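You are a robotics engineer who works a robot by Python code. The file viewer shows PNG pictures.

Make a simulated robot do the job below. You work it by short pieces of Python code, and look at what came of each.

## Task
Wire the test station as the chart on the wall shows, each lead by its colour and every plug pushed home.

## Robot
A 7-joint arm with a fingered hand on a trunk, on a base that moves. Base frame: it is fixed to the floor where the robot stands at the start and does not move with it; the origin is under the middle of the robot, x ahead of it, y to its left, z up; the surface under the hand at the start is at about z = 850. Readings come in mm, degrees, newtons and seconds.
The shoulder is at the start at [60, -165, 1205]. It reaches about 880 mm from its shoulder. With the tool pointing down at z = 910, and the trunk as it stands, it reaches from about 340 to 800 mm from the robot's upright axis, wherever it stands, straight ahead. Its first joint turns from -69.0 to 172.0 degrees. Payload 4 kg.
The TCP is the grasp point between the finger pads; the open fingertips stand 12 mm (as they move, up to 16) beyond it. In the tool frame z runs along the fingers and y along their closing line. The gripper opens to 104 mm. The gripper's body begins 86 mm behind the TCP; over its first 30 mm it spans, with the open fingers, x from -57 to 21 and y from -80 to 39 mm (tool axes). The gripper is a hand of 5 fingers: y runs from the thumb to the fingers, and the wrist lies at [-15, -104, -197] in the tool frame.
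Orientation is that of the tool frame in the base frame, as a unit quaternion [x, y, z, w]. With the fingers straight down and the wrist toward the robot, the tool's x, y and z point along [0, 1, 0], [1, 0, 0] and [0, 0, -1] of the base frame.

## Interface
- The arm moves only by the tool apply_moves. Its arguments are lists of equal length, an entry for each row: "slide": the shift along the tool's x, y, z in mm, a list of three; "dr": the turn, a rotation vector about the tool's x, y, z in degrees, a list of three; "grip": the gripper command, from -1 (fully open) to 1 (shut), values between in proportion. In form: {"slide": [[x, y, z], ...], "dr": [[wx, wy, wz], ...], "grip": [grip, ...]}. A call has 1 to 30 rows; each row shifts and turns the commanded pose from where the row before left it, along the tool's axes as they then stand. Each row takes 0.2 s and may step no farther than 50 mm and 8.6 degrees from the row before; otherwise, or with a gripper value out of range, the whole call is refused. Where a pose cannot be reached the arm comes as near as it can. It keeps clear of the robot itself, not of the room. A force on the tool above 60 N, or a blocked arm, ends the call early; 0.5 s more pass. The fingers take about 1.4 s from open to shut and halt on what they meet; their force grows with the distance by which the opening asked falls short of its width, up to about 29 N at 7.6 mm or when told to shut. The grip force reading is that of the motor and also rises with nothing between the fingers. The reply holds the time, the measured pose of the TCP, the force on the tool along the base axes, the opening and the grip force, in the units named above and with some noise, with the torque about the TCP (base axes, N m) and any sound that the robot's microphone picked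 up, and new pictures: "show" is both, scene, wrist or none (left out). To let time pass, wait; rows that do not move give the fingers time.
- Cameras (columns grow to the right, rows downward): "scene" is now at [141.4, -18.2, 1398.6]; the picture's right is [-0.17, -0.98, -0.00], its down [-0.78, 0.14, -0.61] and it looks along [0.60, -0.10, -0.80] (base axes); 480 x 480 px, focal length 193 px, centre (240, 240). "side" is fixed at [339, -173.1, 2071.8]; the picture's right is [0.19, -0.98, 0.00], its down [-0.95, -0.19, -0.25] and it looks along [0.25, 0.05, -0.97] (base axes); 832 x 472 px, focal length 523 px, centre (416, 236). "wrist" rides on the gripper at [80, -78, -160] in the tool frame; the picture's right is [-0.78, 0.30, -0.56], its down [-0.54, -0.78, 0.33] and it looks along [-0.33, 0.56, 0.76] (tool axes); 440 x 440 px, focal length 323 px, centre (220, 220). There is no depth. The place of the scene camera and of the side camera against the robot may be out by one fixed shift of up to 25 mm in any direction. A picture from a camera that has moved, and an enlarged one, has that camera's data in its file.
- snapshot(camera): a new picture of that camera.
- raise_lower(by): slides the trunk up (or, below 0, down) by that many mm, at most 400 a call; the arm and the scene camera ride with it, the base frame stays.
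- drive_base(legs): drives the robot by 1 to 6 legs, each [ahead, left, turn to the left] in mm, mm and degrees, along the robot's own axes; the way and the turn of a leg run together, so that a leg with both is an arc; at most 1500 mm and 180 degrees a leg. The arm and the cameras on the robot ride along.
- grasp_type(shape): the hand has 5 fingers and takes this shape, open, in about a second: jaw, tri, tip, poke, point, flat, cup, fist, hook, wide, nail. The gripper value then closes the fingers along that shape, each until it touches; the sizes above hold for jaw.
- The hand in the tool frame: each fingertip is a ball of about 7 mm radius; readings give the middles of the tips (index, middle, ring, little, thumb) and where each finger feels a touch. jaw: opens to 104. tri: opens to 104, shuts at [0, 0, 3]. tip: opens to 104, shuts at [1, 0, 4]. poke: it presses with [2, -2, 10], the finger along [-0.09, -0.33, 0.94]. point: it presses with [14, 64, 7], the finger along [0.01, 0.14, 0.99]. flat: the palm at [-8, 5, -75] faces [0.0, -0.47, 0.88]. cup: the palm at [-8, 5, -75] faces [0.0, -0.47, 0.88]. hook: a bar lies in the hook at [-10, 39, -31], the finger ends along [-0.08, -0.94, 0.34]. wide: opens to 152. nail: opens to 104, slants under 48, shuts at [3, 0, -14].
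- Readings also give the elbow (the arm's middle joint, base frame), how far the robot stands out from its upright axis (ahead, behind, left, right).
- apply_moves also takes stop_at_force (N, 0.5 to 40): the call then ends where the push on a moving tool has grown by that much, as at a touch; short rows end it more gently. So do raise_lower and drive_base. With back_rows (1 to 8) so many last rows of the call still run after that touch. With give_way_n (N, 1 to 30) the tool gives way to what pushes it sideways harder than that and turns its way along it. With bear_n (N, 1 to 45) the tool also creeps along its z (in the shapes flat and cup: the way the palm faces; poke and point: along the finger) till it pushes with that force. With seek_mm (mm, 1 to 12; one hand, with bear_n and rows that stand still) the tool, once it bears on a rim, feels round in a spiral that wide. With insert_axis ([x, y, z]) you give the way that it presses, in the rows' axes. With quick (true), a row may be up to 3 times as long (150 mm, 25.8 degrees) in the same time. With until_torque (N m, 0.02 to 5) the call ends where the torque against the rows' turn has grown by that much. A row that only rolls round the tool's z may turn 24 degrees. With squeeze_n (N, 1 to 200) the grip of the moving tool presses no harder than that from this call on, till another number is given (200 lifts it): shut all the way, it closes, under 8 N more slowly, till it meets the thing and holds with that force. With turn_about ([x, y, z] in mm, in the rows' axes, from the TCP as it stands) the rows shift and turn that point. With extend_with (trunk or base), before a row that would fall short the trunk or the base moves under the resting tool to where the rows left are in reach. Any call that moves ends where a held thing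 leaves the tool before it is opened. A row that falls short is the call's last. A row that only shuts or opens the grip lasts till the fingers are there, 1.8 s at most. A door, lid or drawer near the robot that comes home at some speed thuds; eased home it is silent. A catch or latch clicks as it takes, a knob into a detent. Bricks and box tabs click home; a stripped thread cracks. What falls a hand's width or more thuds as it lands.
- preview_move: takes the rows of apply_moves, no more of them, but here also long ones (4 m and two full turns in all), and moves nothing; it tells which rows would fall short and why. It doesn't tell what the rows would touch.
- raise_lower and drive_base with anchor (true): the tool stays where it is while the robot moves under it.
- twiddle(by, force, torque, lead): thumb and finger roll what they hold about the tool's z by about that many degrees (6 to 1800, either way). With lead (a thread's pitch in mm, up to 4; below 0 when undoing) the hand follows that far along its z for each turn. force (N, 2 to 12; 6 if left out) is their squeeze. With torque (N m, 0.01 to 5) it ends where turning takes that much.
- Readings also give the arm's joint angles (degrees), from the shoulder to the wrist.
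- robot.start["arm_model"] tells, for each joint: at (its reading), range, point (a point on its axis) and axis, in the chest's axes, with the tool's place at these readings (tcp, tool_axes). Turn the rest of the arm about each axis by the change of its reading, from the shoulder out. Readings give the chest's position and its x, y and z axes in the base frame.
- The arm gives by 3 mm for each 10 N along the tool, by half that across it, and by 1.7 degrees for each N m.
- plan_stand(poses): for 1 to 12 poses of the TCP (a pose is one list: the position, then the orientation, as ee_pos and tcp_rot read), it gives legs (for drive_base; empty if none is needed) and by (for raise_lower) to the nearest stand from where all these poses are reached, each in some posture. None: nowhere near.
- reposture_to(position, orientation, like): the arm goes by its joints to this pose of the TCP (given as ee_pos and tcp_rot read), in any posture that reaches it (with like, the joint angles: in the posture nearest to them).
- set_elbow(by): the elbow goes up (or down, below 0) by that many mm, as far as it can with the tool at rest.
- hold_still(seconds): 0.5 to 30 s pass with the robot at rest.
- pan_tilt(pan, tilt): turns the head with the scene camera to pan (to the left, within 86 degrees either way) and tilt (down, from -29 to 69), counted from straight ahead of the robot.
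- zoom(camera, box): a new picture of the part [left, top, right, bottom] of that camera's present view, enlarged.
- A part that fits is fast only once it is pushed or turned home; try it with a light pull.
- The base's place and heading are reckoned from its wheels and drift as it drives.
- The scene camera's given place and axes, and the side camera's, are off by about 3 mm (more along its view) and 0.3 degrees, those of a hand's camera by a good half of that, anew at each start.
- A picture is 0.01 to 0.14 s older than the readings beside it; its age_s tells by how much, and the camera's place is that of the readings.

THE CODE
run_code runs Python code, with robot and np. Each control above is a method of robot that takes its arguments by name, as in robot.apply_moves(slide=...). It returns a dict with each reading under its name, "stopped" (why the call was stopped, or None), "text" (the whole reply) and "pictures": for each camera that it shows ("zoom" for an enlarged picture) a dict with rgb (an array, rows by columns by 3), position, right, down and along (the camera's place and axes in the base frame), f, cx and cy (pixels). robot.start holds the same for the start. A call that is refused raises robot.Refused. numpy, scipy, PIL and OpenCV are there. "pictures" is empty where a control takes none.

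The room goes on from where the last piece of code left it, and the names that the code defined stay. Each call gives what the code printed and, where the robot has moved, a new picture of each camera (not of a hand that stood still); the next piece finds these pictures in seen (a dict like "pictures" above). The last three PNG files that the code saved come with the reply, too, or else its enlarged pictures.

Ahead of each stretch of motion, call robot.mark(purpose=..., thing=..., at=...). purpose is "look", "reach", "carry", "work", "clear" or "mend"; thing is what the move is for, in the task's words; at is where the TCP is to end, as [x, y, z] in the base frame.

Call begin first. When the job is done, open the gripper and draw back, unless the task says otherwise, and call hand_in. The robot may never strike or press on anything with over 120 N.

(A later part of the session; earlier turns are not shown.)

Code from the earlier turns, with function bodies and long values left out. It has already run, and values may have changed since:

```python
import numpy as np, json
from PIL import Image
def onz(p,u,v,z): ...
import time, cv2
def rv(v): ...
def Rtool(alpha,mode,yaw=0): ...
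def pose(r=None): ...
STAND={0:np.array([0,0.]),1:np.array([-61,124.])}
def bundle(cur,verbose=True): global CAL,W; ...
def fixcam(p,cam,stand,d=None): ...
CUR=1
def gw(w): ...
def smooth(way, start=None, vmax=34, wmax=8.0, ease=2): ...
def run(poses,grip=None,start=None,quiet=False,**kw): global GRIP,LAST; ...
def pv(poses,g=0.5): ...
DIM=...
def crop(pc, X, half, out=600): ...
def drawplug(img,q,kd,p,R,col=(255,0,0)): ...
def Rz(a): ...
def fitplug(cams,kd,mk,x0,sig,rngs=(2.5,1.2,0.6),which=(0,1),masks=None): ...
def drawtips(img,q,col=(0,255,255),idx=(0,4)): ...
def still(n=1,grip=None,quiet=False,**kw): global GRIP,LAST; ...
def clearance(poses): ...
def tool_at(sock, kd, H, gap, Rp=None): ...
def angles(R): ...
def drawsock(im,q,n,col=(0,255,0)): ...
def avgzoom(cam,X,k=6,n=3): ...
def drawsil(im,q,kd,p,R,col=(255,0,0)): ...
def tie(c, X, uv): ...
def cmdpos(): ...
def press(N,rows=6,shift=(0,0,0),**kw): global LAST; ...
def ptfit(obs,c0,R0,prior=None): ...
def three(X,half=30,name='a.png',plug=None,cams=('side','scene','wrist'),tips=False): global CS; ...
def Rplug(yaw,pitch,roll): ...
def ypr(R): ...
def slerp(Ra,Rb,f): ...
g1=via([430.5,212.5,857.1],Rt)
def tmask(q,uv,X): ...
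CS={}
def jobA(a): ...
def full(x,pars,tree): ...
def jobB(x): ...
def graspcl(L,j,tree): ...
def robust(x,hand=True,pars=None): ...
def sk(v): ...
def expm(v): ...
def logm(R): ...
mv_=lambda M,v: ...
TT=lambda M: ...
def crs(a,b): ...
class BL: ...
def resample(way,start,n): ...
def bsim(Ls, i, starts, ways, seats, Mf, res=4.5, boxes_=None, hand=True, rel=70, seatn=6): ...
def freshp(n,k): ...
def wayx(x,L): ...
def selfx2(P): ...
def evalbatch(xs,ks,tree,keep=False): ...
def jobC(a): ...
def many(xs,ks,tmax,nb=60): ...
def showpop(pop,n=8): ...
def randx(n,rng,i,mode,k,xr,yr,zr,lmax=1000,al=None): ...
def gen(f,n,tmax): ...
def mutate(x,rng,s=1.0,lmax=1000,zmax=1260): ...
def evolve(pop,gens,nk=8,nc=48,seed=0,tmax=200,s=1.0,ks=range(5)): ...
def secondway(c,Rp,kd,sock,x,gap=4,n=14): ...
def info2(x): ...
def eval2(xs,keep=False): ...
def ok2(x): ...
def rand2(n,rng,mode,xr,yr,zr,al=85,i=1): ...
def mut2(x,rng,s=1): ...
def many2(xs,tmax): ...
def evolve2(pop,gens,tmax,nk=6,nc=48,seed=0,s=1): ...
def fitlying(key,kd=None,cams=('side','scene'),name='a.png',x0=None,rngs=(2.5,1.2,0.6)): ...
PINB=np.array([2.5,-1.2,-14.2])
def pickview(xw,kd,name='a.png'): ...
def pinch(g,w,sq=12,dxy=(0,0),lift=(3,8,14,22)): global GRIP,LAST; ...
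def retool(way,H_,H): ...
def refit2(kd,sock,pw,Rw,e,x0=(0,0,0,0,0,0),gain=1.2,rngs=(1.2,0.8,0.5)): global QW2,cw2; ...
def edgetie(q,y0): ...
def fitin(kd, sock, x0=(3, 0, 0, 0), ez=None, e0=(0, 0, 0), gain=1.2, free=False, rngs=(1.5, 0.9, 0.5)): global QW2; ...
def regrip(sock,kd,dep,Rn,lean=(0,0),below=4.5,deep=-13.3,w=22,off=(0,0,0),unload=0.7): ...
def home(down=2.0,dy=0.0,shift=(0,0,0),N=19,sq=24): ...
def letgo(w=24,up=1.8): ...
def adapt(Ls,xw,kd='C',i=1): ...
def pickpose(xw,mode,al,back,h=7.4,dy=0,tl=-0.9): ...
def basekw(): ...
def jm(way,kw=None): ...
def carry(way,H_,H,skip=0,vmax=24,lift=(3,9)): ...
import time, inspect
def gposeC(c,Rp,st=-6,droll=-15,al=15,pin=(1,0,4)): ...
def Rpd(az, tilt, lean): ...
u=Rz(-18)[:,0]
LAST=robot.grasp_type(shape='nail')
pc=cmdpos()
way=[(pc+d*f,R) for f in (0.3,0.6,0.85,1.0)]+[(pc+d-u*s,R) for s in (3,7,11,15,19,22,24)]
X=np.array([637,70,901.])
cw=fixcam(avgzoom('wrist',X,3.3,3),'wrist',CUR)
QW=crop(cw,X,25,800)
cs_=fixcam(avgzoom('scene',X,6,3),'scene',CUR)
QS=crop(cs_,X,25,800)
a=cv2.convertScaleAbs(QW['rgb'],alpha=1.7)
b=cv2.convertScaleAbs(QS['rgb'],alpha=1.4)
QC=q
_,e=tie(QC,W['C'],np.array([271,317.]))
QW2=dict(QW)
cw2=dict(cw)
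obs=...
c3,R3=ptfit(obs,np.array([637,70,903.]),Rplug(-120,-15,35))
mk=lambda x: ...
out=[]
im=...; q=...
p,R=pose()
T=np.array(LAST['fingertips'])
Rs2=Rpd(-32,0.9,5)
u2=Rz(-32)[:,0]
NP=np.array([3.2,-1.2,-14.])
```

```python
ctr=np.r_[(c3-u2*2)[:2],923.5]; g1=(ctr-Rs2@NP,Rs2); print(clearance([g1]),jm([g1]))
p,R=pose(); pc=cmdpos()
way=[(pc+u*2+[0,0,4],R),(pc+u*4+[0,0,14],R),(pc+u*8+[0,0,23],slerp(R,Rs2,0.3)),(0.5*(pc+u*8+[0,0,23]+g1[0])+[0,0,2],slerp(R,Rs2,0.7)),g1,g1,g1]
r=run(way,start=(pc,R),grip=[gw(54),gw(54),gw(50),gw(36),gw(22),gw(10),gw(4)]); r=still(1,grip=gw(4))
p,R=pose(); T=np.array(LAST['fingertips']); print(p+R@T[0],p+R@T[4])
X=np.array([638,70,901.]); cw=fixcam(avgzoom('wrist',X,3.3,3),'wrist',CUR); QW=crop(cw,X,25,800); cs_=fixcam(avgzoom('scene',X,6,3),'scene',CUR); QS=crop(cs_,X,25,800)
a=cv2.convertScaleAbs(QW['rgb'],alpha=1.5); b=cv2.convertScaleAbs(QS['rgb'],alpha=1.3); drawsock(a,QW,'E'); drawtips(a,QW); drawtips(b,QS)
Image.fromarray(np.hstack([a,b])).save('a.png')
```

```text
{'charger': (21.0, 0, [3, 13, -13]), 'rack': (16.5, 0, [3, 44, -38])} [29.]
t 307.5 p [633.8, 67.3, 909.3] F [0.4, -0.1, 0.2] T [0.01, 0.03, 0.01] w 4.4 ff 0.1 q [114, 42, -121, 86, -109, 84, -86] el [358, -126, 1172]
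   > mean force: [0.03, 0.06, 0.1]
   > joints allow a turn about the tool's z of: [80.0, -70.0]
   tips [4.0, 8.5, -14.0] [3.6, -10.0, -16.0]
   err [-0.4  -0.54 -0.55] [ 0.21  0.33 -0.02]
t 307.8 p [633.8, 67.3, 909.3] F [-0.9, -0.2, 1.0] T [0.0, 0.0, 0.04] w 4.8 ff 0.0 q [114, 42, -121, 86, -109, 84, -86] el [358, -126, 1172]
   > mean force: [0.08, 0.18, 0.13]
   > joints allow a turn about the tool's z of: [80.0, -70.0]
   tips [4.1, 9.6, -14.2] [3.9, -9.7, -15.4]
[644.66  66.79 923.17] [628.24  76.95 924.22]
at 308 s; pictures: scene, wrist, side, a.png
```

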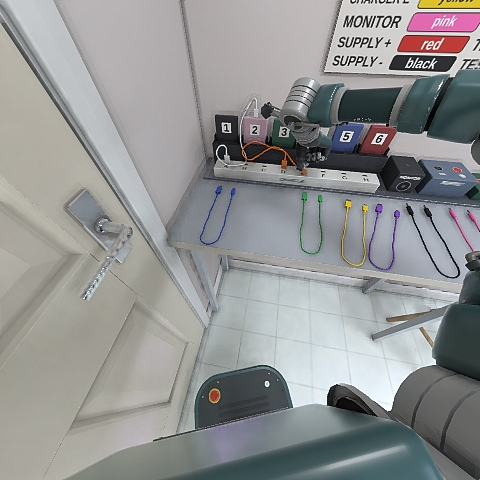

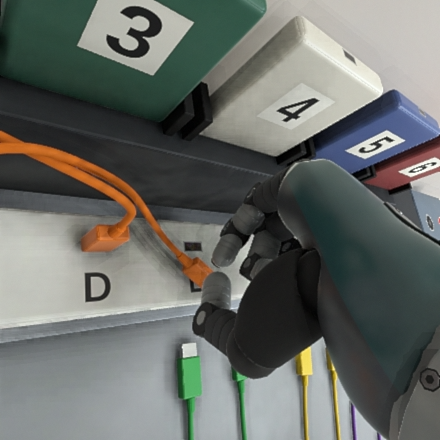

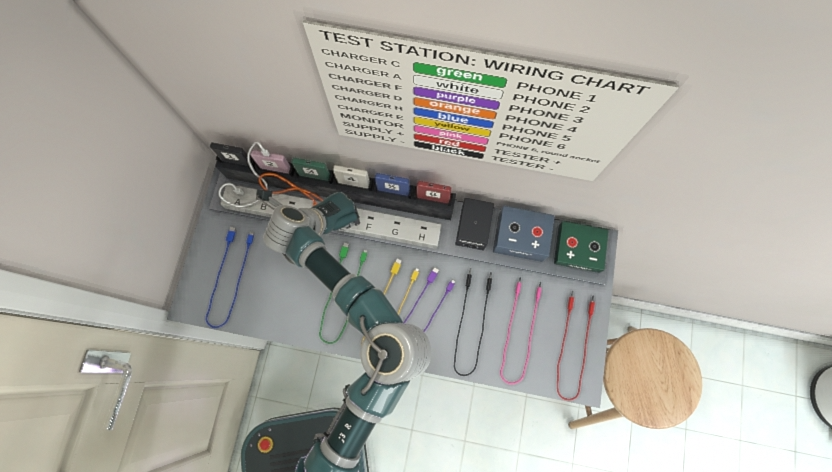

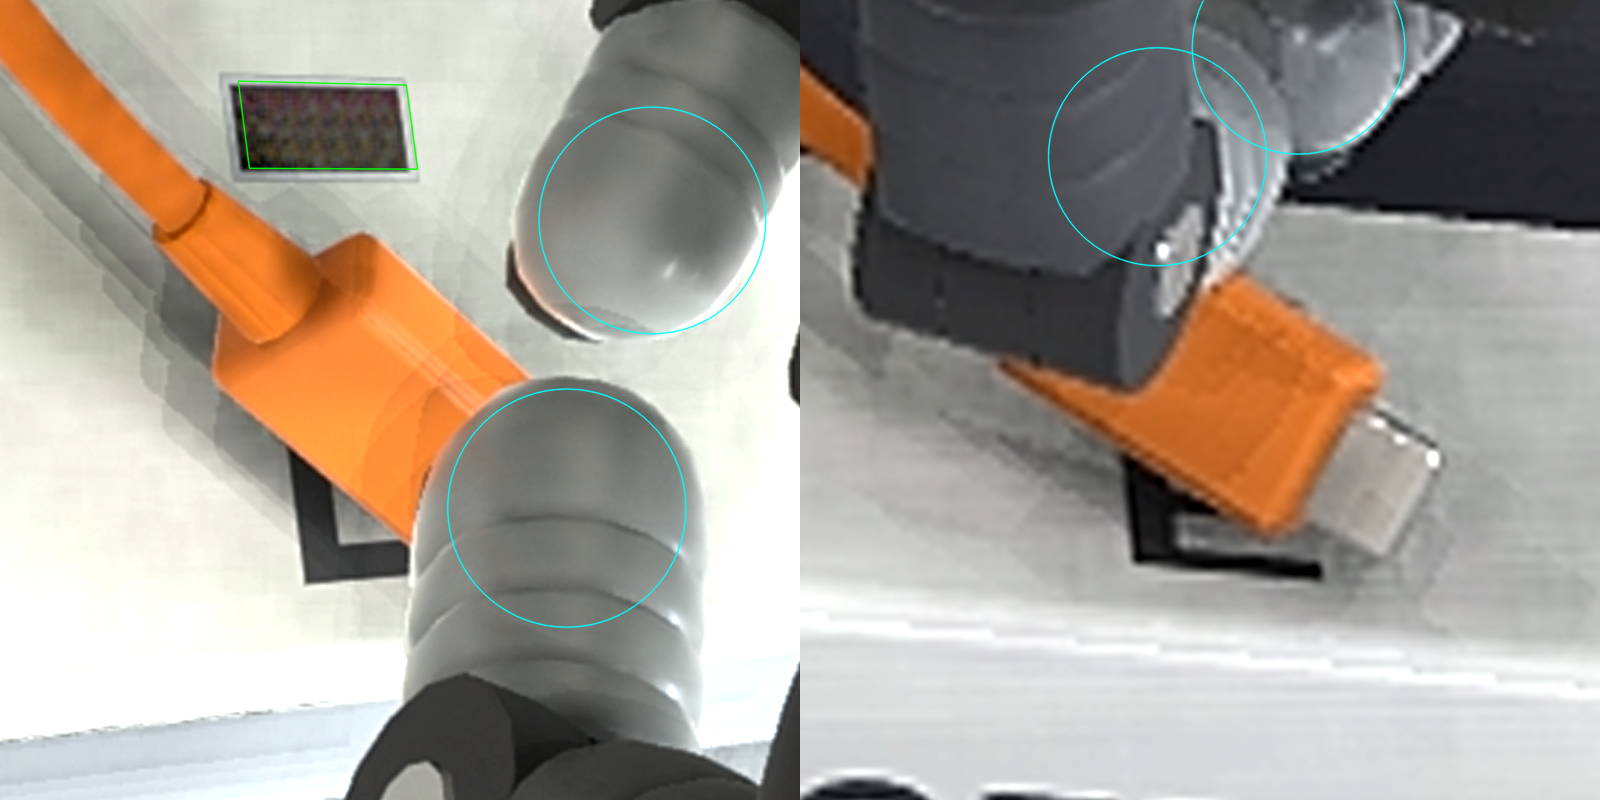

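```python
QW2,e=tie(QW,W['E'],np.array([320,128.])); print(e); cw2=dict(cw); cw2['position']=np.array(cw['position'])+e
mk=lambda x:(c3+x[:3],rv(np.radians(x[3:]))@R3)
x,fr,Qs=fitplug([cw2,cs_],'C',mk,np.zeros(6),np.array([2,2,2,8,8,8.]),masks=lambda q,uv,X:tmask(q,uv,X),rngs=(1.5,0.9,0.5))
c4,R4=mk(x); print(x,fr,c4,ypr(R4))
for v in ([17.2,-4,-1.25],[11,-6,-3.5],[11,6,3.5],[-11,-6,-3.5],[-11,6,3.5]): print(v,c4+R4@np.array(v))
out=[]
for q in (QW2,QS):
    im=cv2.convertScaleAbs(q['rgb'],alpha=1.3); drawplug(im,q,'C',c4,R4); out.append(im)
Image.fromarray(np.hstack(out)).save('a.png')
```

```text
[ 0.06 -0.5   0.38]
[0.72 0.43 0.42 3.65 2.16 3.14] 0.9136690647482014 [637.75  71.7  903.87] [-122.  -12.   71.]
[17.2, -4, -1.25] [629.09  58.3  896.21]
[11, -6, -3.5] [633.88  63.09 894.92]
[11, 6, 3.5] [630.1   62.14 908.26]
[-11, -6, -3.5] [645.41  81.26 899.49]
[-11, 6, 3.5] [641.63  80.31 912.83]
at 308 s; pictures: a.png
```

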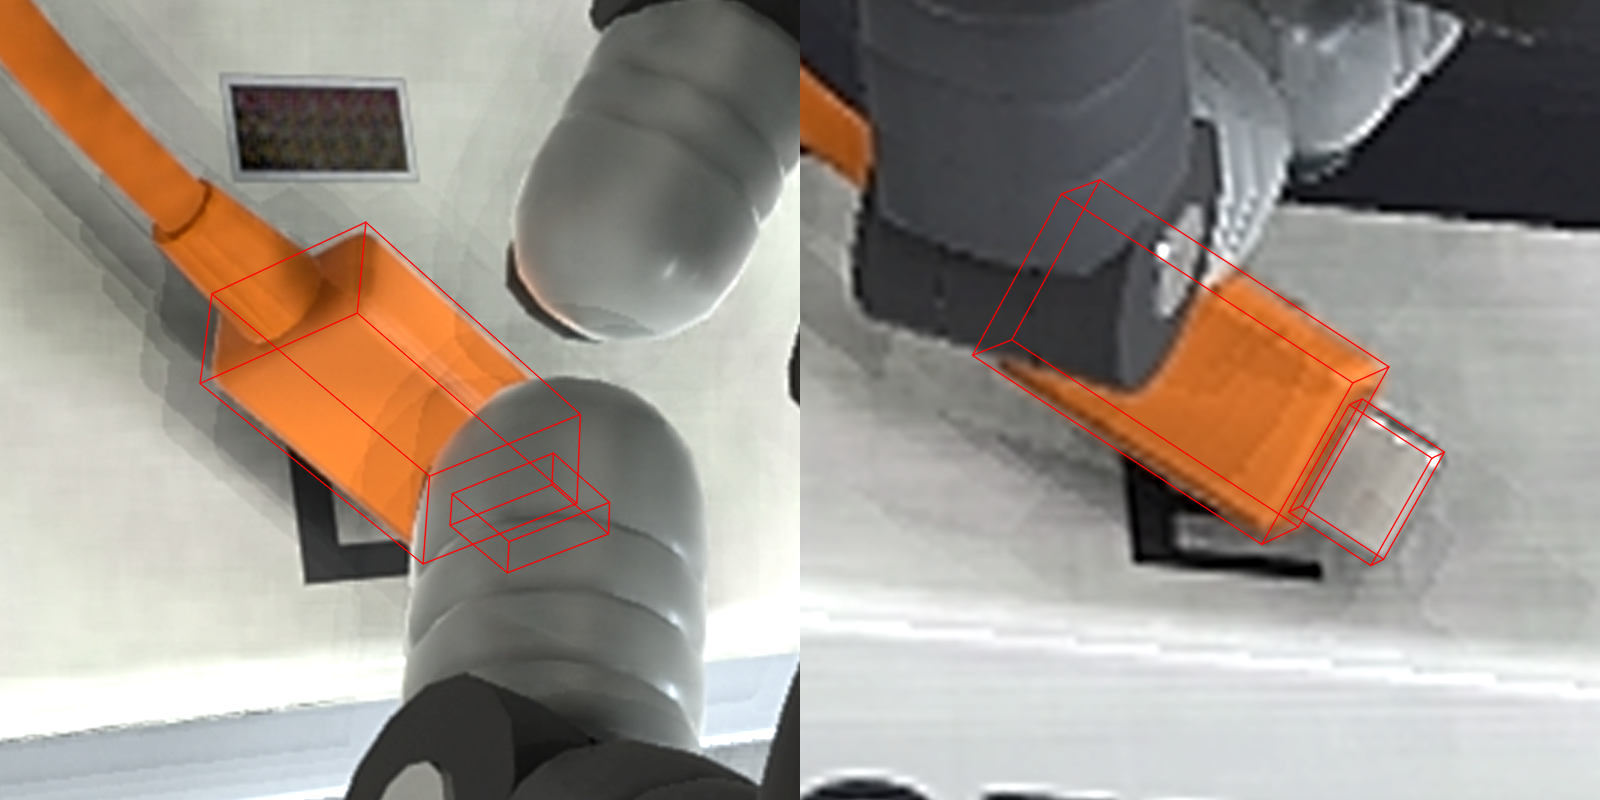

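```python
Rs3=Rpd(-36,3.5,2); a2=Rz(-122)[:,0]
piv=c4+R4@[2,-4.8,-2.3]; piv[2]=894.8; TH=np.array([3.4,-11.6,-15.4])
tp=lambda uu,h:(piv+u2*uu+[0,0,h]-Rs3@TH,Rs3)
print(piv,clearance([tp(1.5,14.5)]))
p,R=pose(); pc=cmdpos(); off=pc-p; print(off)
r=run([(0.5*(pc+tp(-12,23)[0]),slerp(R,Rs3,0.5)),tp(-12,23)],start=(pc,R),grip=gw(8.5)); print(LAST['fingertips'][0],LAST['fingertips'][4])
r=run([tp(-11.5,19.5),tp(-9.5,17),tp(-7,15.6),tp(-4,15.4),tp(-1,15.2),tp(1.5,14.8)],start=tp(-12,23),stop_at_force=3)
r=press(2,rows=3)
p,R=pose(); T=np.array(LAST['fingertips']); print([( (p+R@T[i]-piv)@u2,(p+R@T[i]-piv)[2]) for i in (0,4)])
def ws(X,half=25,sock=None,plug=None,name='a.png',gain=(1.5,1.3)):
    global cw,QW,cs_,QS
    cw=fixcam(avgzoom('wrist',X,3.3,1),'wrist',CUR); QW=crop(cw,X,half,800); cs_=fixcam(avgzoom('scene',X,6,1),'scene',CUR); QS=crop(cs_,X,half,800)
    out=[]
    for q,g_ in ((QW,gain[0]),(QS,gain[1])):
        im=cv2.convertScaleAbs(q['rgb'],alpha=g_); drawtips(im,q)
        if sock: drawsock(im,q,sock)
        if plug: drawplug(im,q,*plug)
        out.append(im)
    Image.fromarray(np.hstack(out)).save(name)
cf=piv+u2*6.3-a2*2+[0,0,3.5]; ws(cf,sock='E',plug=('C',cf,Rz(-122)))
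```

```text
[637.8   70.66 894.8 ] {'charger': (5.5, 0, [3, -14, -14]), 'rack': (4.8, 0, [3, 44, -38]), 'phones': (20.8, 0, [3, 44, -38])}
[0.62 0.55 0.29]
t 308.7 p [635.9, 66.6, 903.9] F [0.0, -0.2, -0.3] T [0.03, 0.0, -0.02] w 8.7 ff 0.1 q [114, 42, -123, 89, -112, 84, -78] el [355, -129, 1172]
   > joints allow a turn about the tool's z of: [90.0, -70.0]
   tips [3.7, 11.9, -13.6] [3.1, -11.4, -15.0]
   err [0.47 0.12 0.64] [-0.05 -0.38 -0.13]
[3.7, 11.9, -13.6] [3.1, -11.4, -15.0]
t 310.3 p [648.7, 58.0, 895.7] F [1.4, -0.2, -1.0] T [-0.02, -0.01, -0.02] w 9.0 ff 0.1 q [113, 42, -123, 86, -113, 82, -79] el [361, -125, 1166]
   > joints allow a turn about the tool's z of: [80.0, -70.0]
   tips [3.7, 11.9, -13.6] [3.1, -11.4, -15.0]
   err [ 1.82 -1.32  0.64] [ 0.05 -0.07 -0.14]
t 311.5 p [646.1, 58.7, 892.5] F [0.6, 0.3, 0.3] T [0.01, 0.02, 0.0] w 9.0 ff 0.1 q [113, 42, -123, 86, -113, 82, -79] el [359, -127, 1165]
   > mean force: [-0.05, 0.35, -0.15]
   > joints allow a turn about the tool's z of: [80.0, -70.0]
   tips [3.7, 11.9, -13.6] [3.1, -11.4, -15.0]
[(np.float64(24.611823336729216), np.float64(11.94039941626852)), (np.float64(1.288008765251665), np.float64(11.798944485536708))]
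at 312 s; pictures: scene, wrist, side, a.png
```

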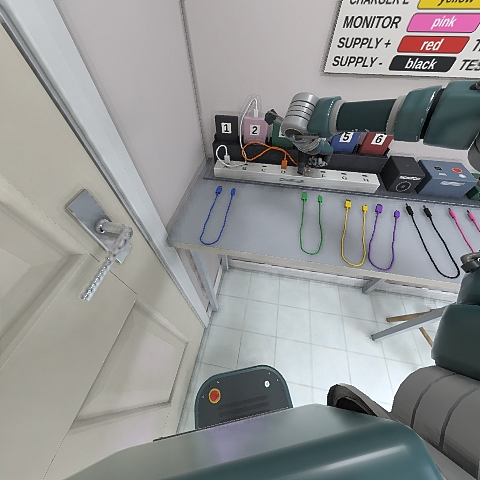

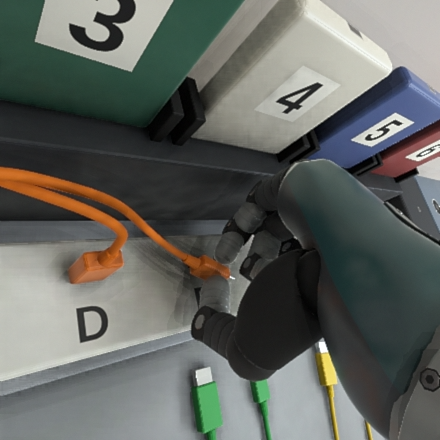

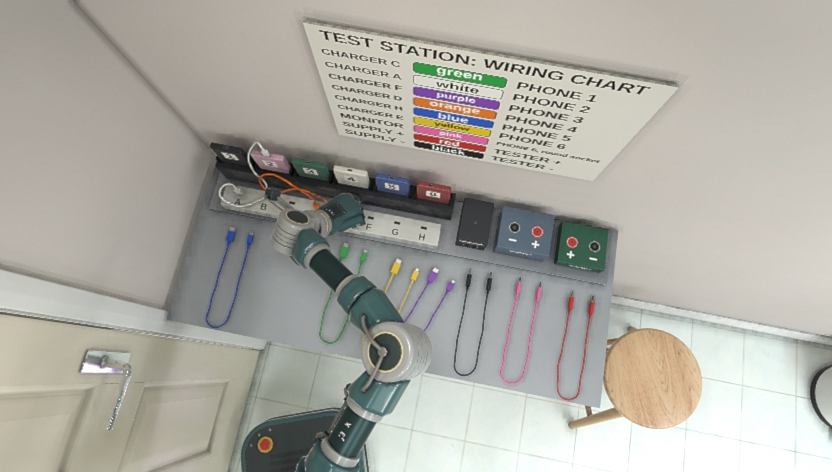

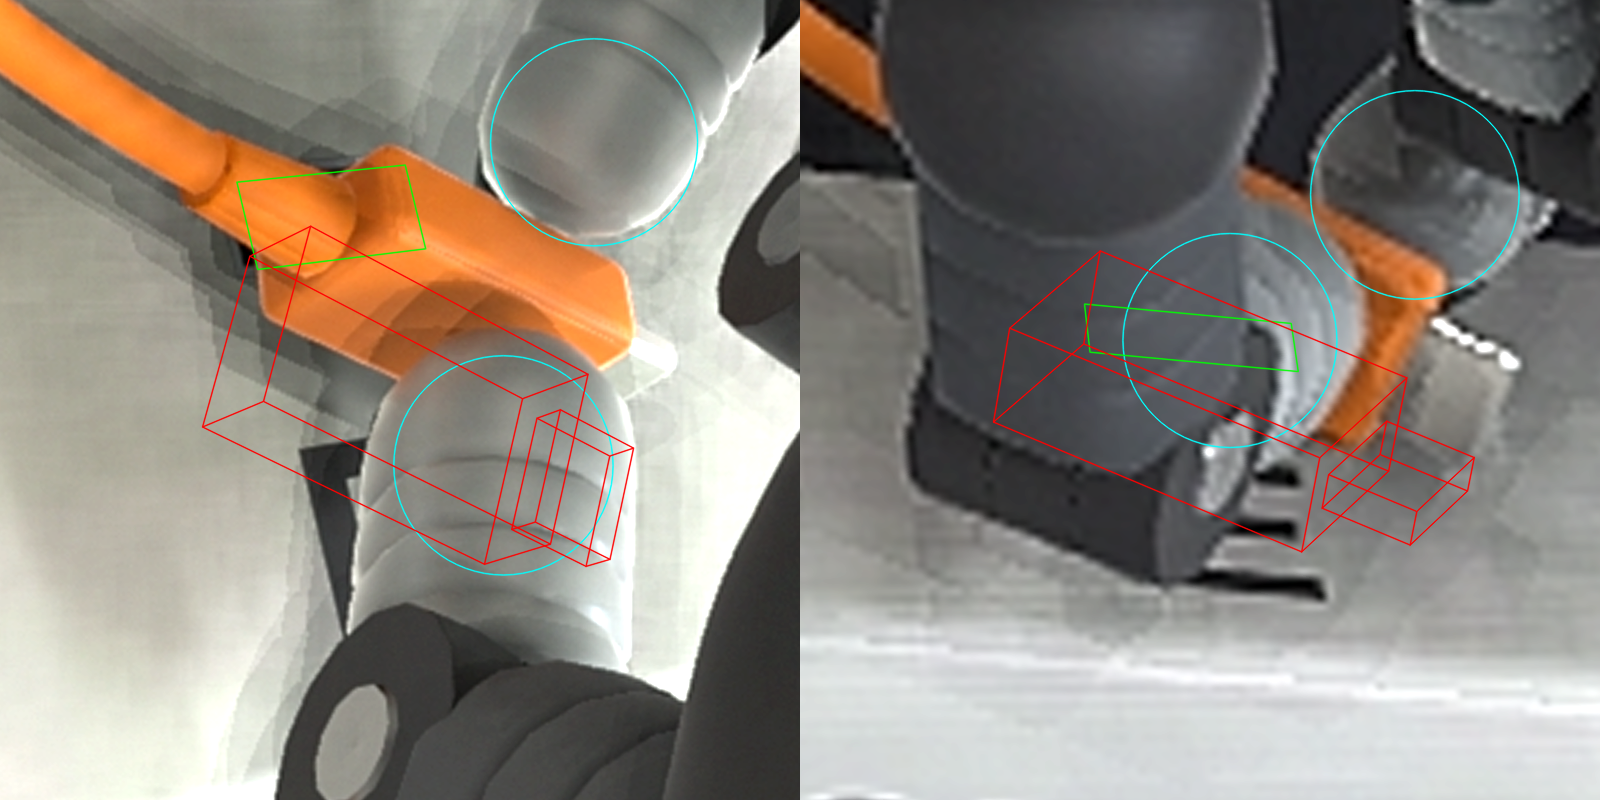

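```python
print(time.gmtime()[3:5]); print(STAND, CAL['odo'])
TP=np.array([1,0,4.])
for yaw in (-90,-105,-120,-135,-150,-165):
    print(yaw,[int(jm([(np.array([565,105,858.])-Rtool(al,'TD',yaw)@TP,Rtool(al,'TD',yaw))])[0]) for al in (35,40,45,50,55,60,70)])
for s in ('P1','P3','P4','P5','P6'):
    print(s,[int(jm([(W[s]+[0,0,20]-Rtool(al,'HS',86)@TP,Rtool(al,'HS',86))])[0]) for al in (25,30,35,40,45,50,60)])
```

```text
(12, 49)
{0: array([0., 0.]), 1: array([-61., 124.])} [[-0.8  -0.44  0.01]
 [ 0.    0.    0.  ]]
-90 [14, 16, 19, 21, 24, 26, 31]
-105 [12, 14, 15, 17, 19, 21, 26]
-120 [8, 10, 12, 14, 16, 17, 21]
-135 [3, 5, 8, 10, 13, 15, 19]
-150 [-99, -2, 2, 5, 7, 10, 14]
-165 [-99, -99, -99, -1, 2, 6, 12]
P1 [60, 58, 57, 55, 53, 51, 45]
P3 [47, 49, 50, 50, 50, 50, 49]
P4 [34, 35, 36, 37, 37, 38, 38]
P5 [22, 22, 23, 23, 24, 24, 25]
P6 [9, 9, 9, 10, 10, 11, 12]
at 312 s; pictures: none, as the robot has not moved
```

```python
obs=[(QW,(-10.6,-5.6,3.1),(266,315),5),(QW,(-10.6,5.6,3.1),(402,232),6),(QW,(-10.6,5.6,-3.1),(390,148),4),(QW,(10.6,5.6,-3.1),(625,268),5),(QW,(10.6,5.6,3.1),(630,338),5),(QW,(-20,0,0),(203,165),5),(QS,(10.6,5.6,-3.1),(640,270),6),(QS,(17.2,3.8,0),(716,360),5)]
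c5,R5=ptfit(obs,np.array([648,64,903.]),Rplug(-118,-10,70)); print(c5,ypr(R5))
p,R=pose(); T=np.array(LAST['fingertips']); print([R5.T@(p+R@T[i]-c5) for i in (0,4)])
for v in ([17.2,-4,-1.25],[11,-6,-3.5],[-11,-6,-3.5]): print(v,c5+R5@np.array(v))
```

```text
fit [ 2.12  2.55 -0.15 -2.66 -5.18  3.64] res [ 0.1 -0.6 -1.   0.  -0.4 -1.   0.1 -1.1  1.3  1.6  1.2  1.8 -0.   1.  -0.7 -0.1]
[650.12  66.55 902.85] [-113.  -10.   76.]
[array([ 6.41,  7.6 , -9.47]), array([ 1.91,  1.13, 12.51])]
[17.2, -4, -1.25] [643.91  51.55 895.78]
[11, -6, -3.5] [648.05  56.88 894.39]
[-11, -6, -3.5] [656.64  76.78 898.15]
at 312 s; pictures: none, as the robot has not moved
```

```python
p,R=pose(); pc=cmdpos(); d=-R5[:,0]*np.array([3.5,3.5,0])+[0,0,-2.8]-u2*0.5
r=run([(pc+d*0.6,R),(pc+d,R)],start=(pc,R),stop_at_force=3)
r=still(1,grip=1,squeeze_n=6); print(r.get('touch'))
if not r['stopped'] and LAST['gripper_width']>3:
    p,R=pose(); pc=cmdpos(); T=np.array(LAST['fingertips']); pin=(T[0]+T[4])/2; x0=p+R@pin; Rn=Rpd(-4,3.5,2)
    x1=np.array([632,14,x0[2]])
    way=[(pc+[-2,0,5],R),(0.5*(x0+x1)+[-3,0,9]-slerp(R,Rn,0.5)@pin,slerp(R,Rn,0.5)),(x1+[0,0,4]-Rn@pin,Rn)]
    P=smooth(way,start=(pc,R),vmax=14,wmax=6); print(clearance(P),pv(P)); r=run(P,start=(pc,R))
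    ws(x1+[0,0,4],half=30)
```

```text
t 312.4 p [649.1, 61.7, 889.7] F [-0.2, 0.2, 0.1] T [0.0, 0.03, -0.01] w 9.0 ff 0.0 q [112, 42, -123, 86, -113, 82, -78] el [362, -123, 1161]
   > joints allow a turn about the tool's z of: [80.0, -70.0]
   tips [3.7, 11.9, -13.6] [3.1, -11.4, -15.0]
   err [ 0.8  -0.3  -0.55] [0.1  0.05 0.  ]
t 313.5 p [649.0, 61.7, 889.6] F [-0.5, 0.0, -1.0] T [0.01, -0.01, 0.03] w 4.8 ff 5.9 q [112, 42, -123, 86, -113, 82, -78] el [362, -123, 1161]
   > mean force: [-0.38, -0.03, 0.07]
   > touch: [[2.1, 3.0, -12.8], -, -, -, [2.8, -3.9, -13.0]]
   > joints allow a turn about the tool's z of: [80.0, -70.0]
   tips [4.4, 7.8, -13.9] [3.0, -9.9, -16.2]
[[2.1, 3.0, -12.8], None, None, None, [2.8, -3.9, -13.0]]
{'charger': (4.3, 7, [3, -14, -14]), 'rack': (5.1, 0, [3, 44, -38]), 'phones': (21.1, 0, [3, 44, -38])} every row is in reach
t 315.6 p [634.3, 9.7, 892.3] F [-0.3, 0.8, 0.2] T [-0.03, 0.02, 0.04] w 4.4 ff 6.4 q [115, 62, -121, 98, -119, 63, -111] el [306, -225, 1138]
   > touch: [[2.2, 3.0, -14.0], -, -, -, [2.5, -4.0, -13.1]]
   > joints allow a turn about the tool's z of: [140.0, -40.0]
   tips [4.4, 7.8, -13.9] [3.0, -9.9, -16.2]
   err [ 0.64  0.05 -1.31] [-0.39  0.28  0.15]
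at 316 s; pictures: scene, wrist, side, a.png
```

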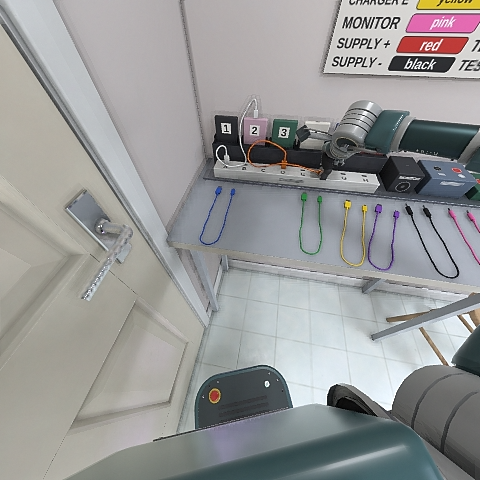

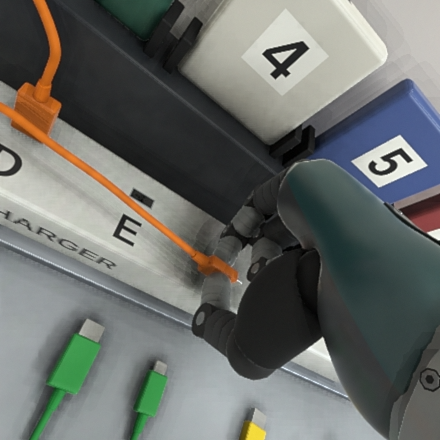

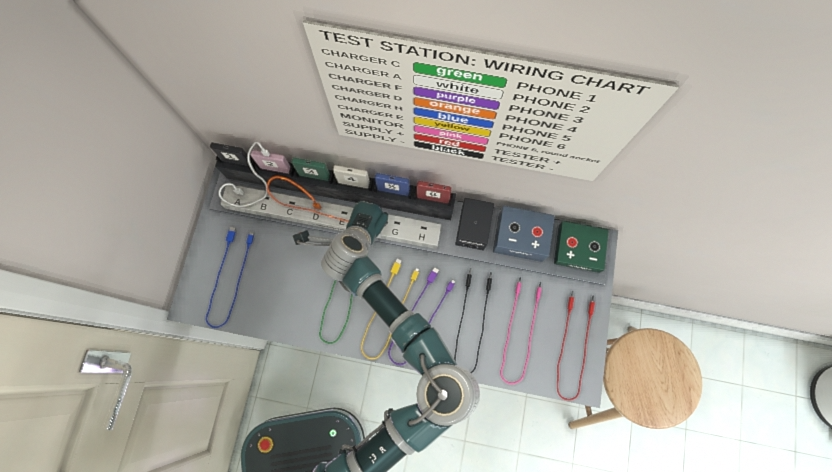

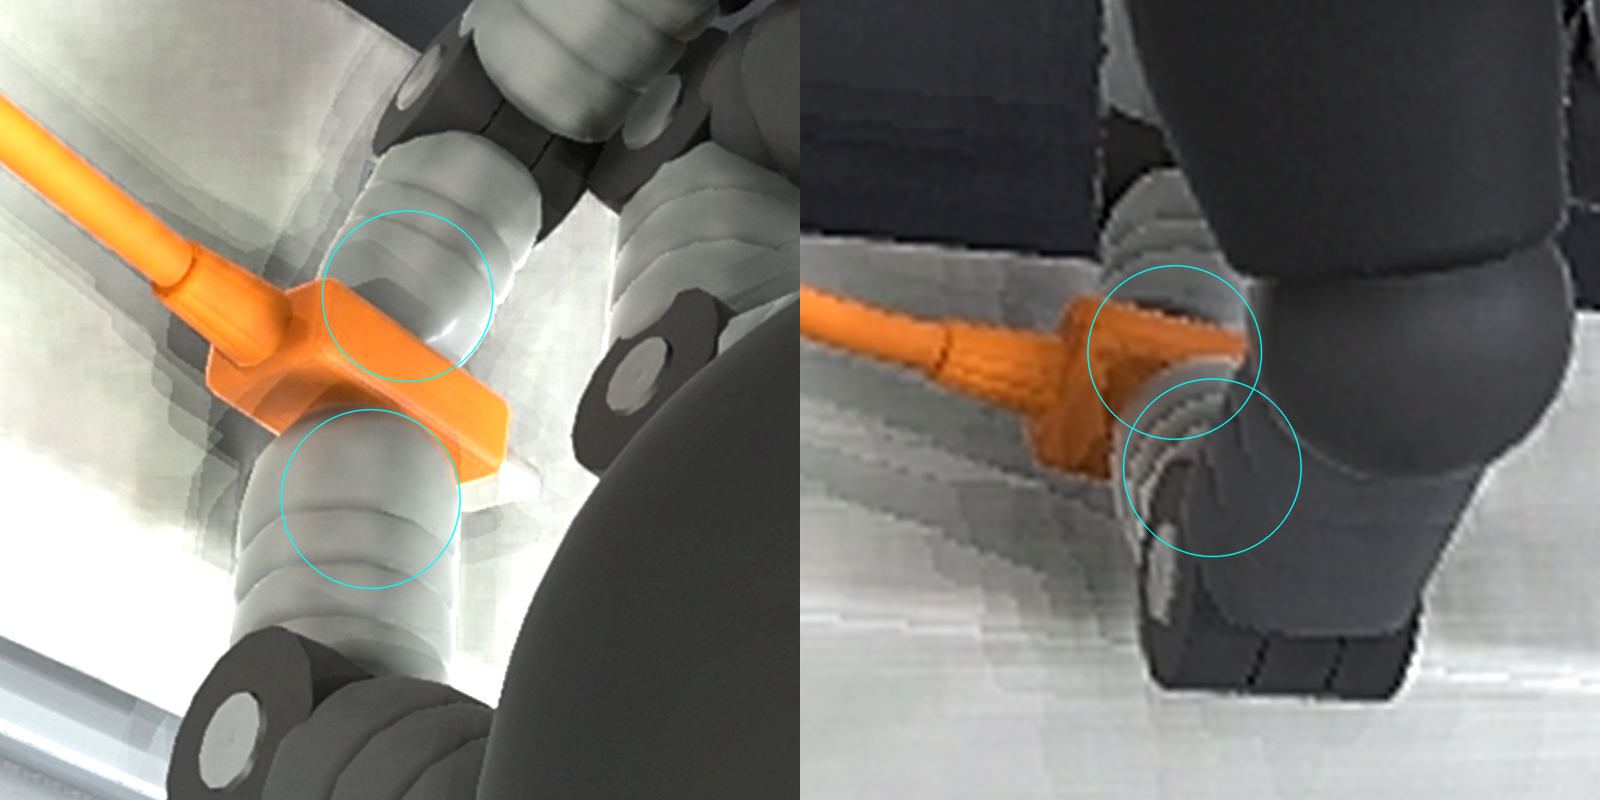

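```python
p,R=pose(); pc=cmdpos()
r=run([(pc+[0,0,-h],R) for h in (1.2,2.2,3.2,4.2,5)],start=(pc,R),stop_at_force=1.2)
r=still(1,grip=gw(22))
p,R=pose(); pc=cmdpos(); Rt=Rtool(54,'TD',-95); xp=np.array([632,16,902.]); pre=(xp-Rt@TP-Rt[:,2]*62+[-14,0,6],Rt)
P=smooth([(pc+[0,0,16],R),pre],start=(pc,R),vmax=20); print(len(P),pv(P),clearance(P)); r=run(P,start=(pc,R))
three(np.array([632,14,901.]),half=35)
```

```text
t 316.8 p [632.9, 9.9, 888.7] F [0.8, 0.3, 0.1] T [0.0, 0.02, 0.01] w 4.4 ff 5.7 q [114, 62, -121, 98, -119, 62, -111] el [307, -227, 1138]
   > touch: [[2.5, 3.4, -13.2], -, -, -, [2.5, -3.9, -13.3]]
   > joints allow a turn about the tool's z of: [140.0, -40.0]
   tips [4.4, 7.8, -13.9] [3.0, -9.9, -16.2]
   err [-0.76  0.37 -0.  ] [ 0.17 -0.01 -0.07]
t 318.3 p [633.0, 9.9, 888.4] F [1.2, -0.4, 0.0] T [0.03, -0.02, 0.01] w 22.3 ff 0.1 q [114, 62, -121, 98, -119, 62, -111] el [307, -227, 1138]
   > mean force: [-0.12, -0.18, 0.06]
   > joints allow a turn about the tool's z of: [140.0, -40.0]
   tips [3.2, 17.6, -13.3] [3.4, -18.9, -14.8]
8 every row is in reach {'charger': (4.8, 0, [3, -14, -14]), 'rack': (12.3, 0, [3, 44, -38])}
t 320.5 p [621.0, 53.7, 961.1] F [0.1, 0.8, -0.3] T [-0.01, 0.03, 0.03] w 22.3 ff 0.1 q [119, 36, -125, 88, -114, 91, -121] el [354, -100, 1202]
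   > joints allow a turn about the tool's z of: [70.0, -40.0]
   tips [3.2, 17.6, -13.3] [3.4, -18.9, -14.8]
   err [-0.31 -0.14 -0.88] [-0.03 -0.24  0.31]
at 321 s; pictures: scene, wrist, side, a.png
```

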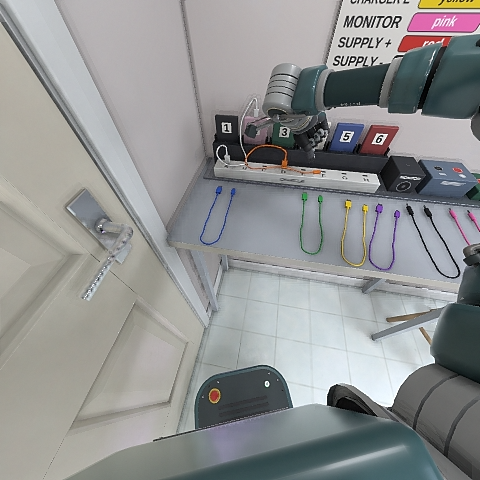

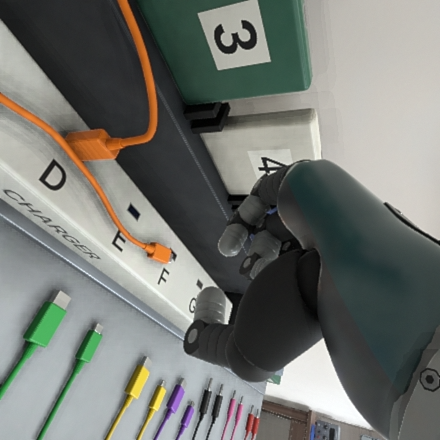

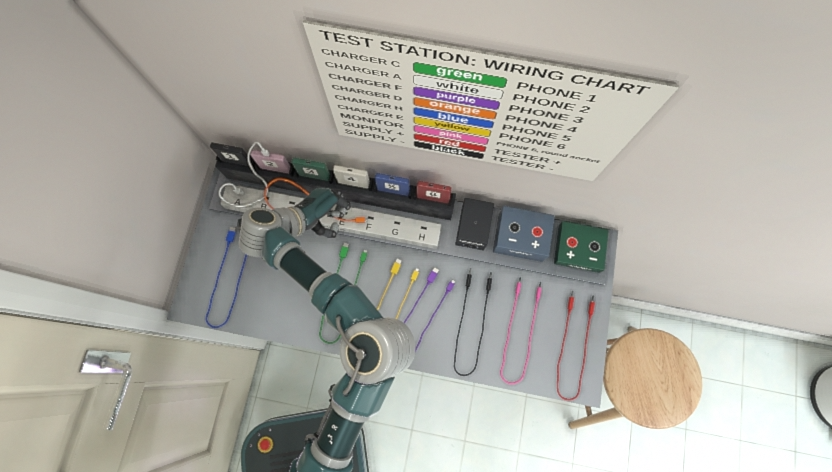

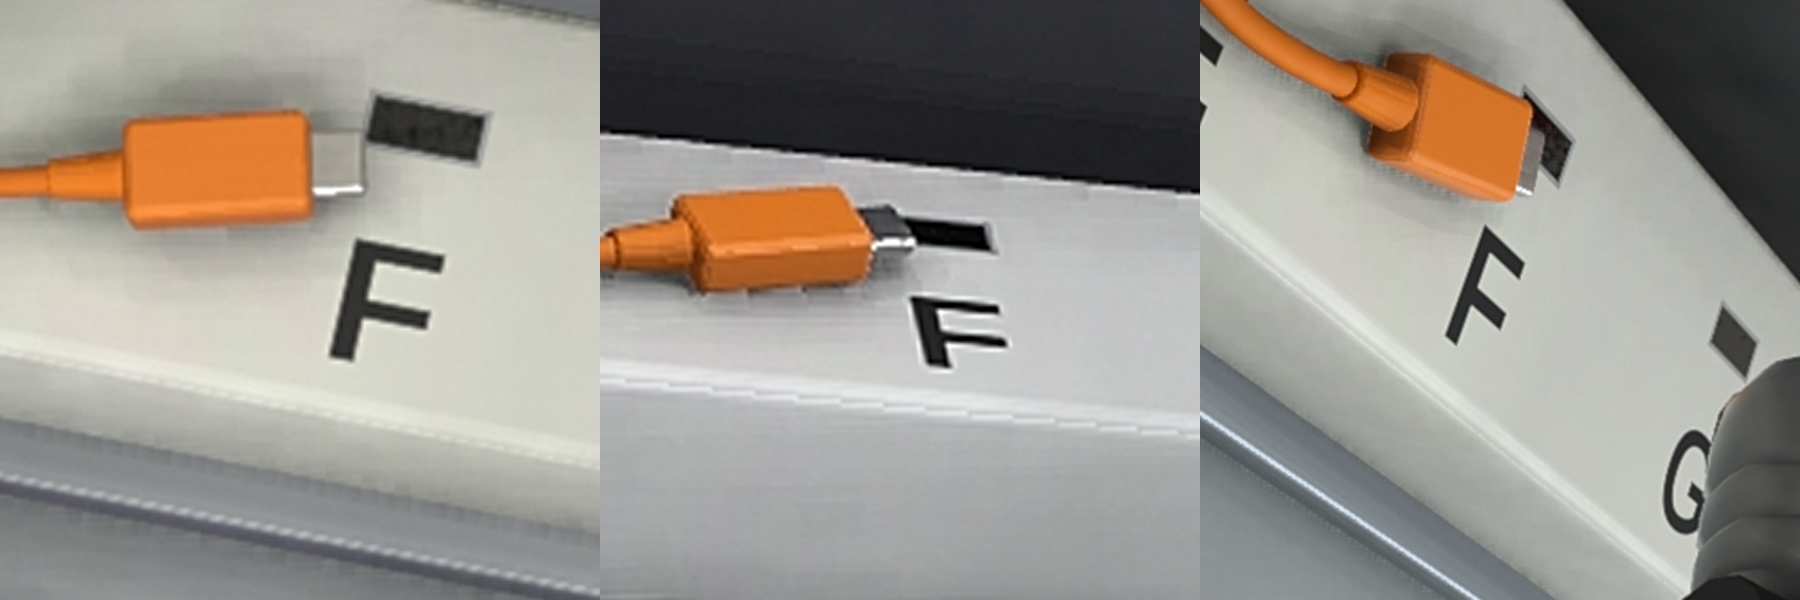

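```python
def fitflat(kd,x0,z0,cams=('side','scene'),name='a.png',rngs=(2.5,1.2,0.6)):
    mk=lambda x:(np.array([x[0],x[1],z0+DIM[kd]['T']/2]),Rz(x[2])); X=mk(x0)[0]
    cs=[fixcam(avgzoom(c,X,6 if c!='wrist' else 3.5,2),c,CUR) for c in cams]
    x,fr,Qs=fitplug(cs,kd,mk,np.array(x0,float),np.array([5,5,15.]),rngs=rngs); print(x,'fit',round(fr,2)); o=[]
    for q in Qs: im=q['rgb'].copy(); drawsil(im,q,kd,*mk(x)); o.append(im)
    if name: Image.fromarray(np.hstack(o)).save(name)
    return x
X0=onz(CS['side'][1],217,168,901.8); print(X0)
xw=fitflat('C',[X0[0],X0[1],-77],894.8)
g=pickpose(xw,'TD',82,4,h=7.4+44.8); print(g[0],clearance([g]),jm([g]))
cP,RP=np.r_[xw[:2],898.3],Rz(xw[2]); H0=(g[1].T@(cP-g[0])+[0,0,1.0],g[1].T@RP); print(H0)
end=tool_at(W['P4'],'C',H0,5); print(end[0],angles(end[1]),clearance([end]))
def pinw(c,R): return (np.array(c,float)-R@PINB,R)
e_=end[0]+end[1]@PINB; s_=g[0]+g[1]@PINB
way=[pinw(s_+[-1,0,12],g[1]),pinw(s_+[2,4,55],slerp(g[1],end[1],0.25)),pinw([672,42,1015],slerp(g[1],end[1],0.65)),pinw(e_+[-16,0,4],slerp(g[1],end[1],0.95)),end]
P=smooth(way,start=g,vmax=26,wmax=8.2); print(len(P),clearance(P),jm(P)); print(pv([g]+P))
```

```text
[645.58  26.98 901.8 ]
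[646.39  27.31 -75.23] fit 0.74
[647.88  27.24 888.51] {'charger': (-0.6, 0, [3, 13, -13]), 'rack': (0.1, 0, [3, 44, -38]), 'phones': (16.1, 0, [3, 44, -38])} [35.]
(array([-0.92, -1.27, -8.78]), array([[-0.99,  0.  , -0.14],
       [-0.  ,  1.  ,  0.02],
       [ 0.14,  0.02, -0.99]]))
[ 727.95   52.62 1037.95] (np.float64(7.999006597015461), np.float64(89.87351865571642), np.float64(-0.9088433389124704)) {'phones': (11.2, 0, [-12, 32, -28])}
19 {'charger': (7.7, 0, [3, 13, -13]), 'rack': (0.9, 0, [3, 44, -38]), 'phones': (11.2, 18, [-12, 32, -28])} [34. 37. 44. 39. 33. 27. 23. 18. 14. 12. 11. 11. 11. 11.  9. 11. 14. 15. 16.]
every row is in reach
at 321 s; pictures: scene, wrist, side, a.png
```

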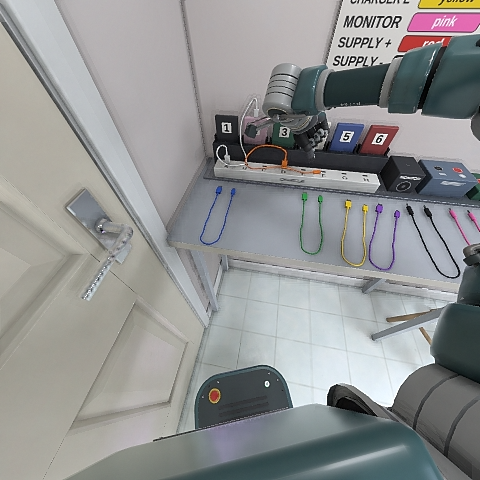

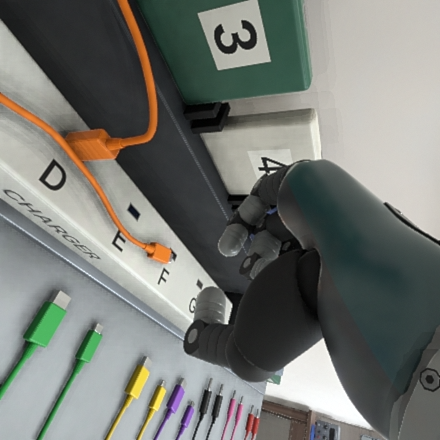

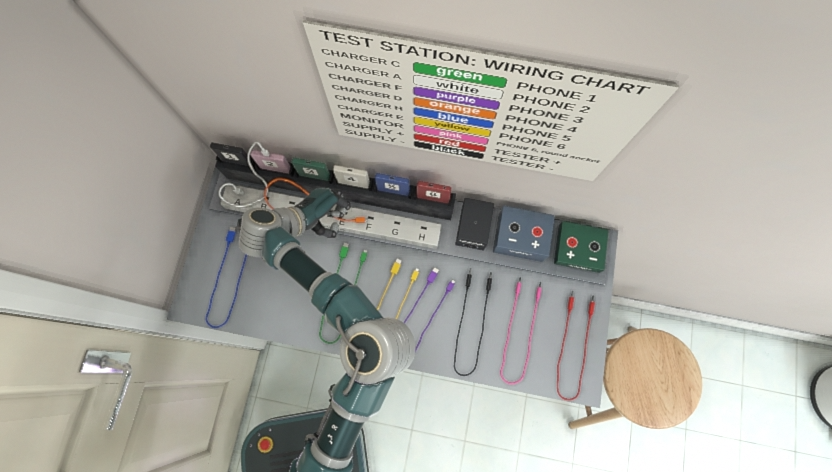

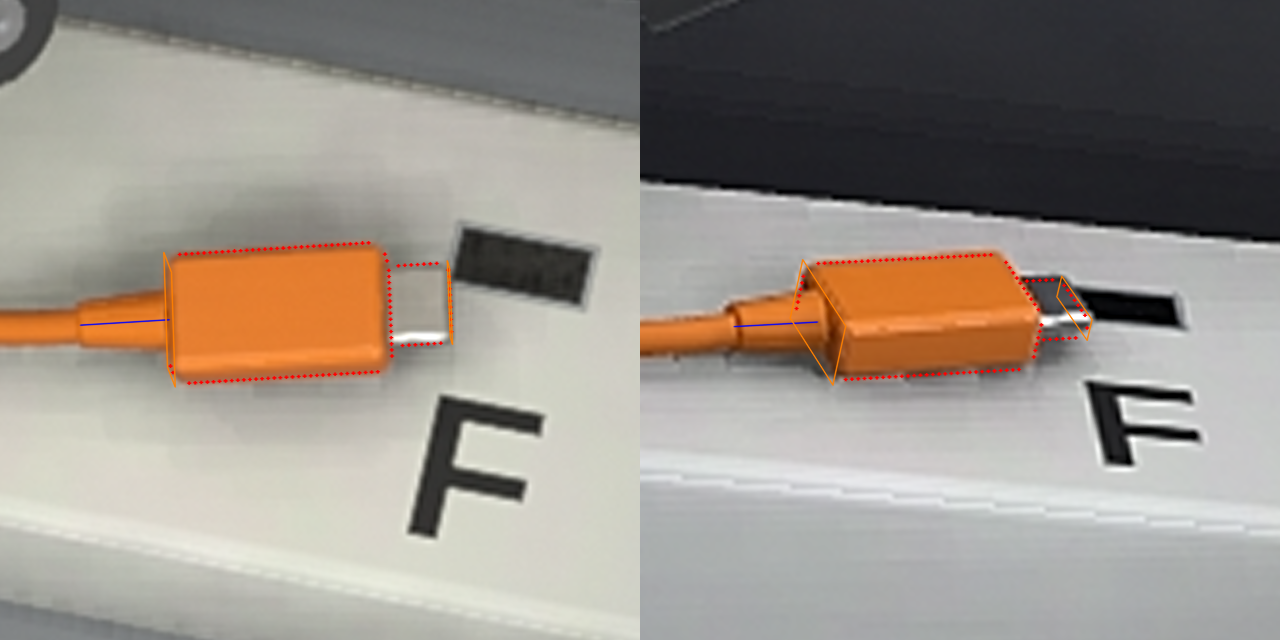

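```python
g=pickpose(xw,'TD',81,4,h=7.4+44.8,dy=4); uu=Rz(xw[2]+90)[:,0]; g=(g[0]-uu*3.8,g[1]); print(clearance([g]))
robot.mark(purpose='mend',thing='orange lead, small plug',at=g[0].round().tolist())
r=run(smooth([(g[0]+[-5,2,36],slerp(pose()[1],g[1],0.8)),(g[0]+[0,0,13],g[1])],vmax=20),grip=gw(20))
p,R=pose(); pc=cmdpos(); tgt=g[0]
r=run([(np.r_[tgt[:2],tgt[2]+z],g[1]) for z in (8,4.5,2,0.5,-1,-2.5)],start=(np.r_[p[:2],pc[2]],R),stop_at_force=2.0); print(r.get('touch'))
p,R=pose(); T=np.array(LAST['fingertips']); print(p-tgt,[Rz(xw[2]).T@(p+R@T[i]-cP) for i in (0,4)])
ws(cP,half=28,sock='F',plug=('C',cP,RP))
```

```text
{'charger': (-0.6, 0, [3, 13, -13]), 'rack': (5.1, 0, [3, 44, -38]), 'phones': (21.1, 0, [3, 44, -38])}
t 323.0 p [645.0, 27.1, 903.4] F [0.3, 0.2, -0.4] T [0.01, 0.03, -0.01] w 19.8 ff 0.1 q [115, 60, -119, 93, -109, 56, -141] el [309, -220, 1140]
   > joints allow a turn about the tool's z of: [150.0, -10.0]
   tips [3.4, 16.9, -13.6] [2.8, -17.7, -15.0]
   err [0.45 0.87 1.81] [ 0.13  0.08 -0.4 ]
t 325.0 p [644.7, 25.8, 887.8] F [-0.8, -0.8, 0.5] T [-0.01, -0.03, -0.02] w 19.7 ff 0.1 q [113, 61, -119, 93, -110, 54, -140] el [314, -218, 1135]
   > touch: [[6.6, 13.4, -7.0], -, -, -, -]
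   > joints allow a turn about the tool's z of: [150.0, -10.0]
   > stopped in row 6: the force on the tool changed by as much as was asked; the commanded pose now lies on the row's line, as far along as the tool got
   tips [3.4, 16.9, -13.6] [2.8, -17.7, -15.0]
   err [ 0.15 -0.43  1.71] [0.21 0.05 0.18]
[[6.6, 13.4, -7.0], None, None, None, None]
[ 0.15 -0.43 -0.79] [array([-5.65, 14.22,  2.69]), array([ -2.66, -20.27,   3.61])]
at 325 s; pictures: scene, wrist, side, a.png
```

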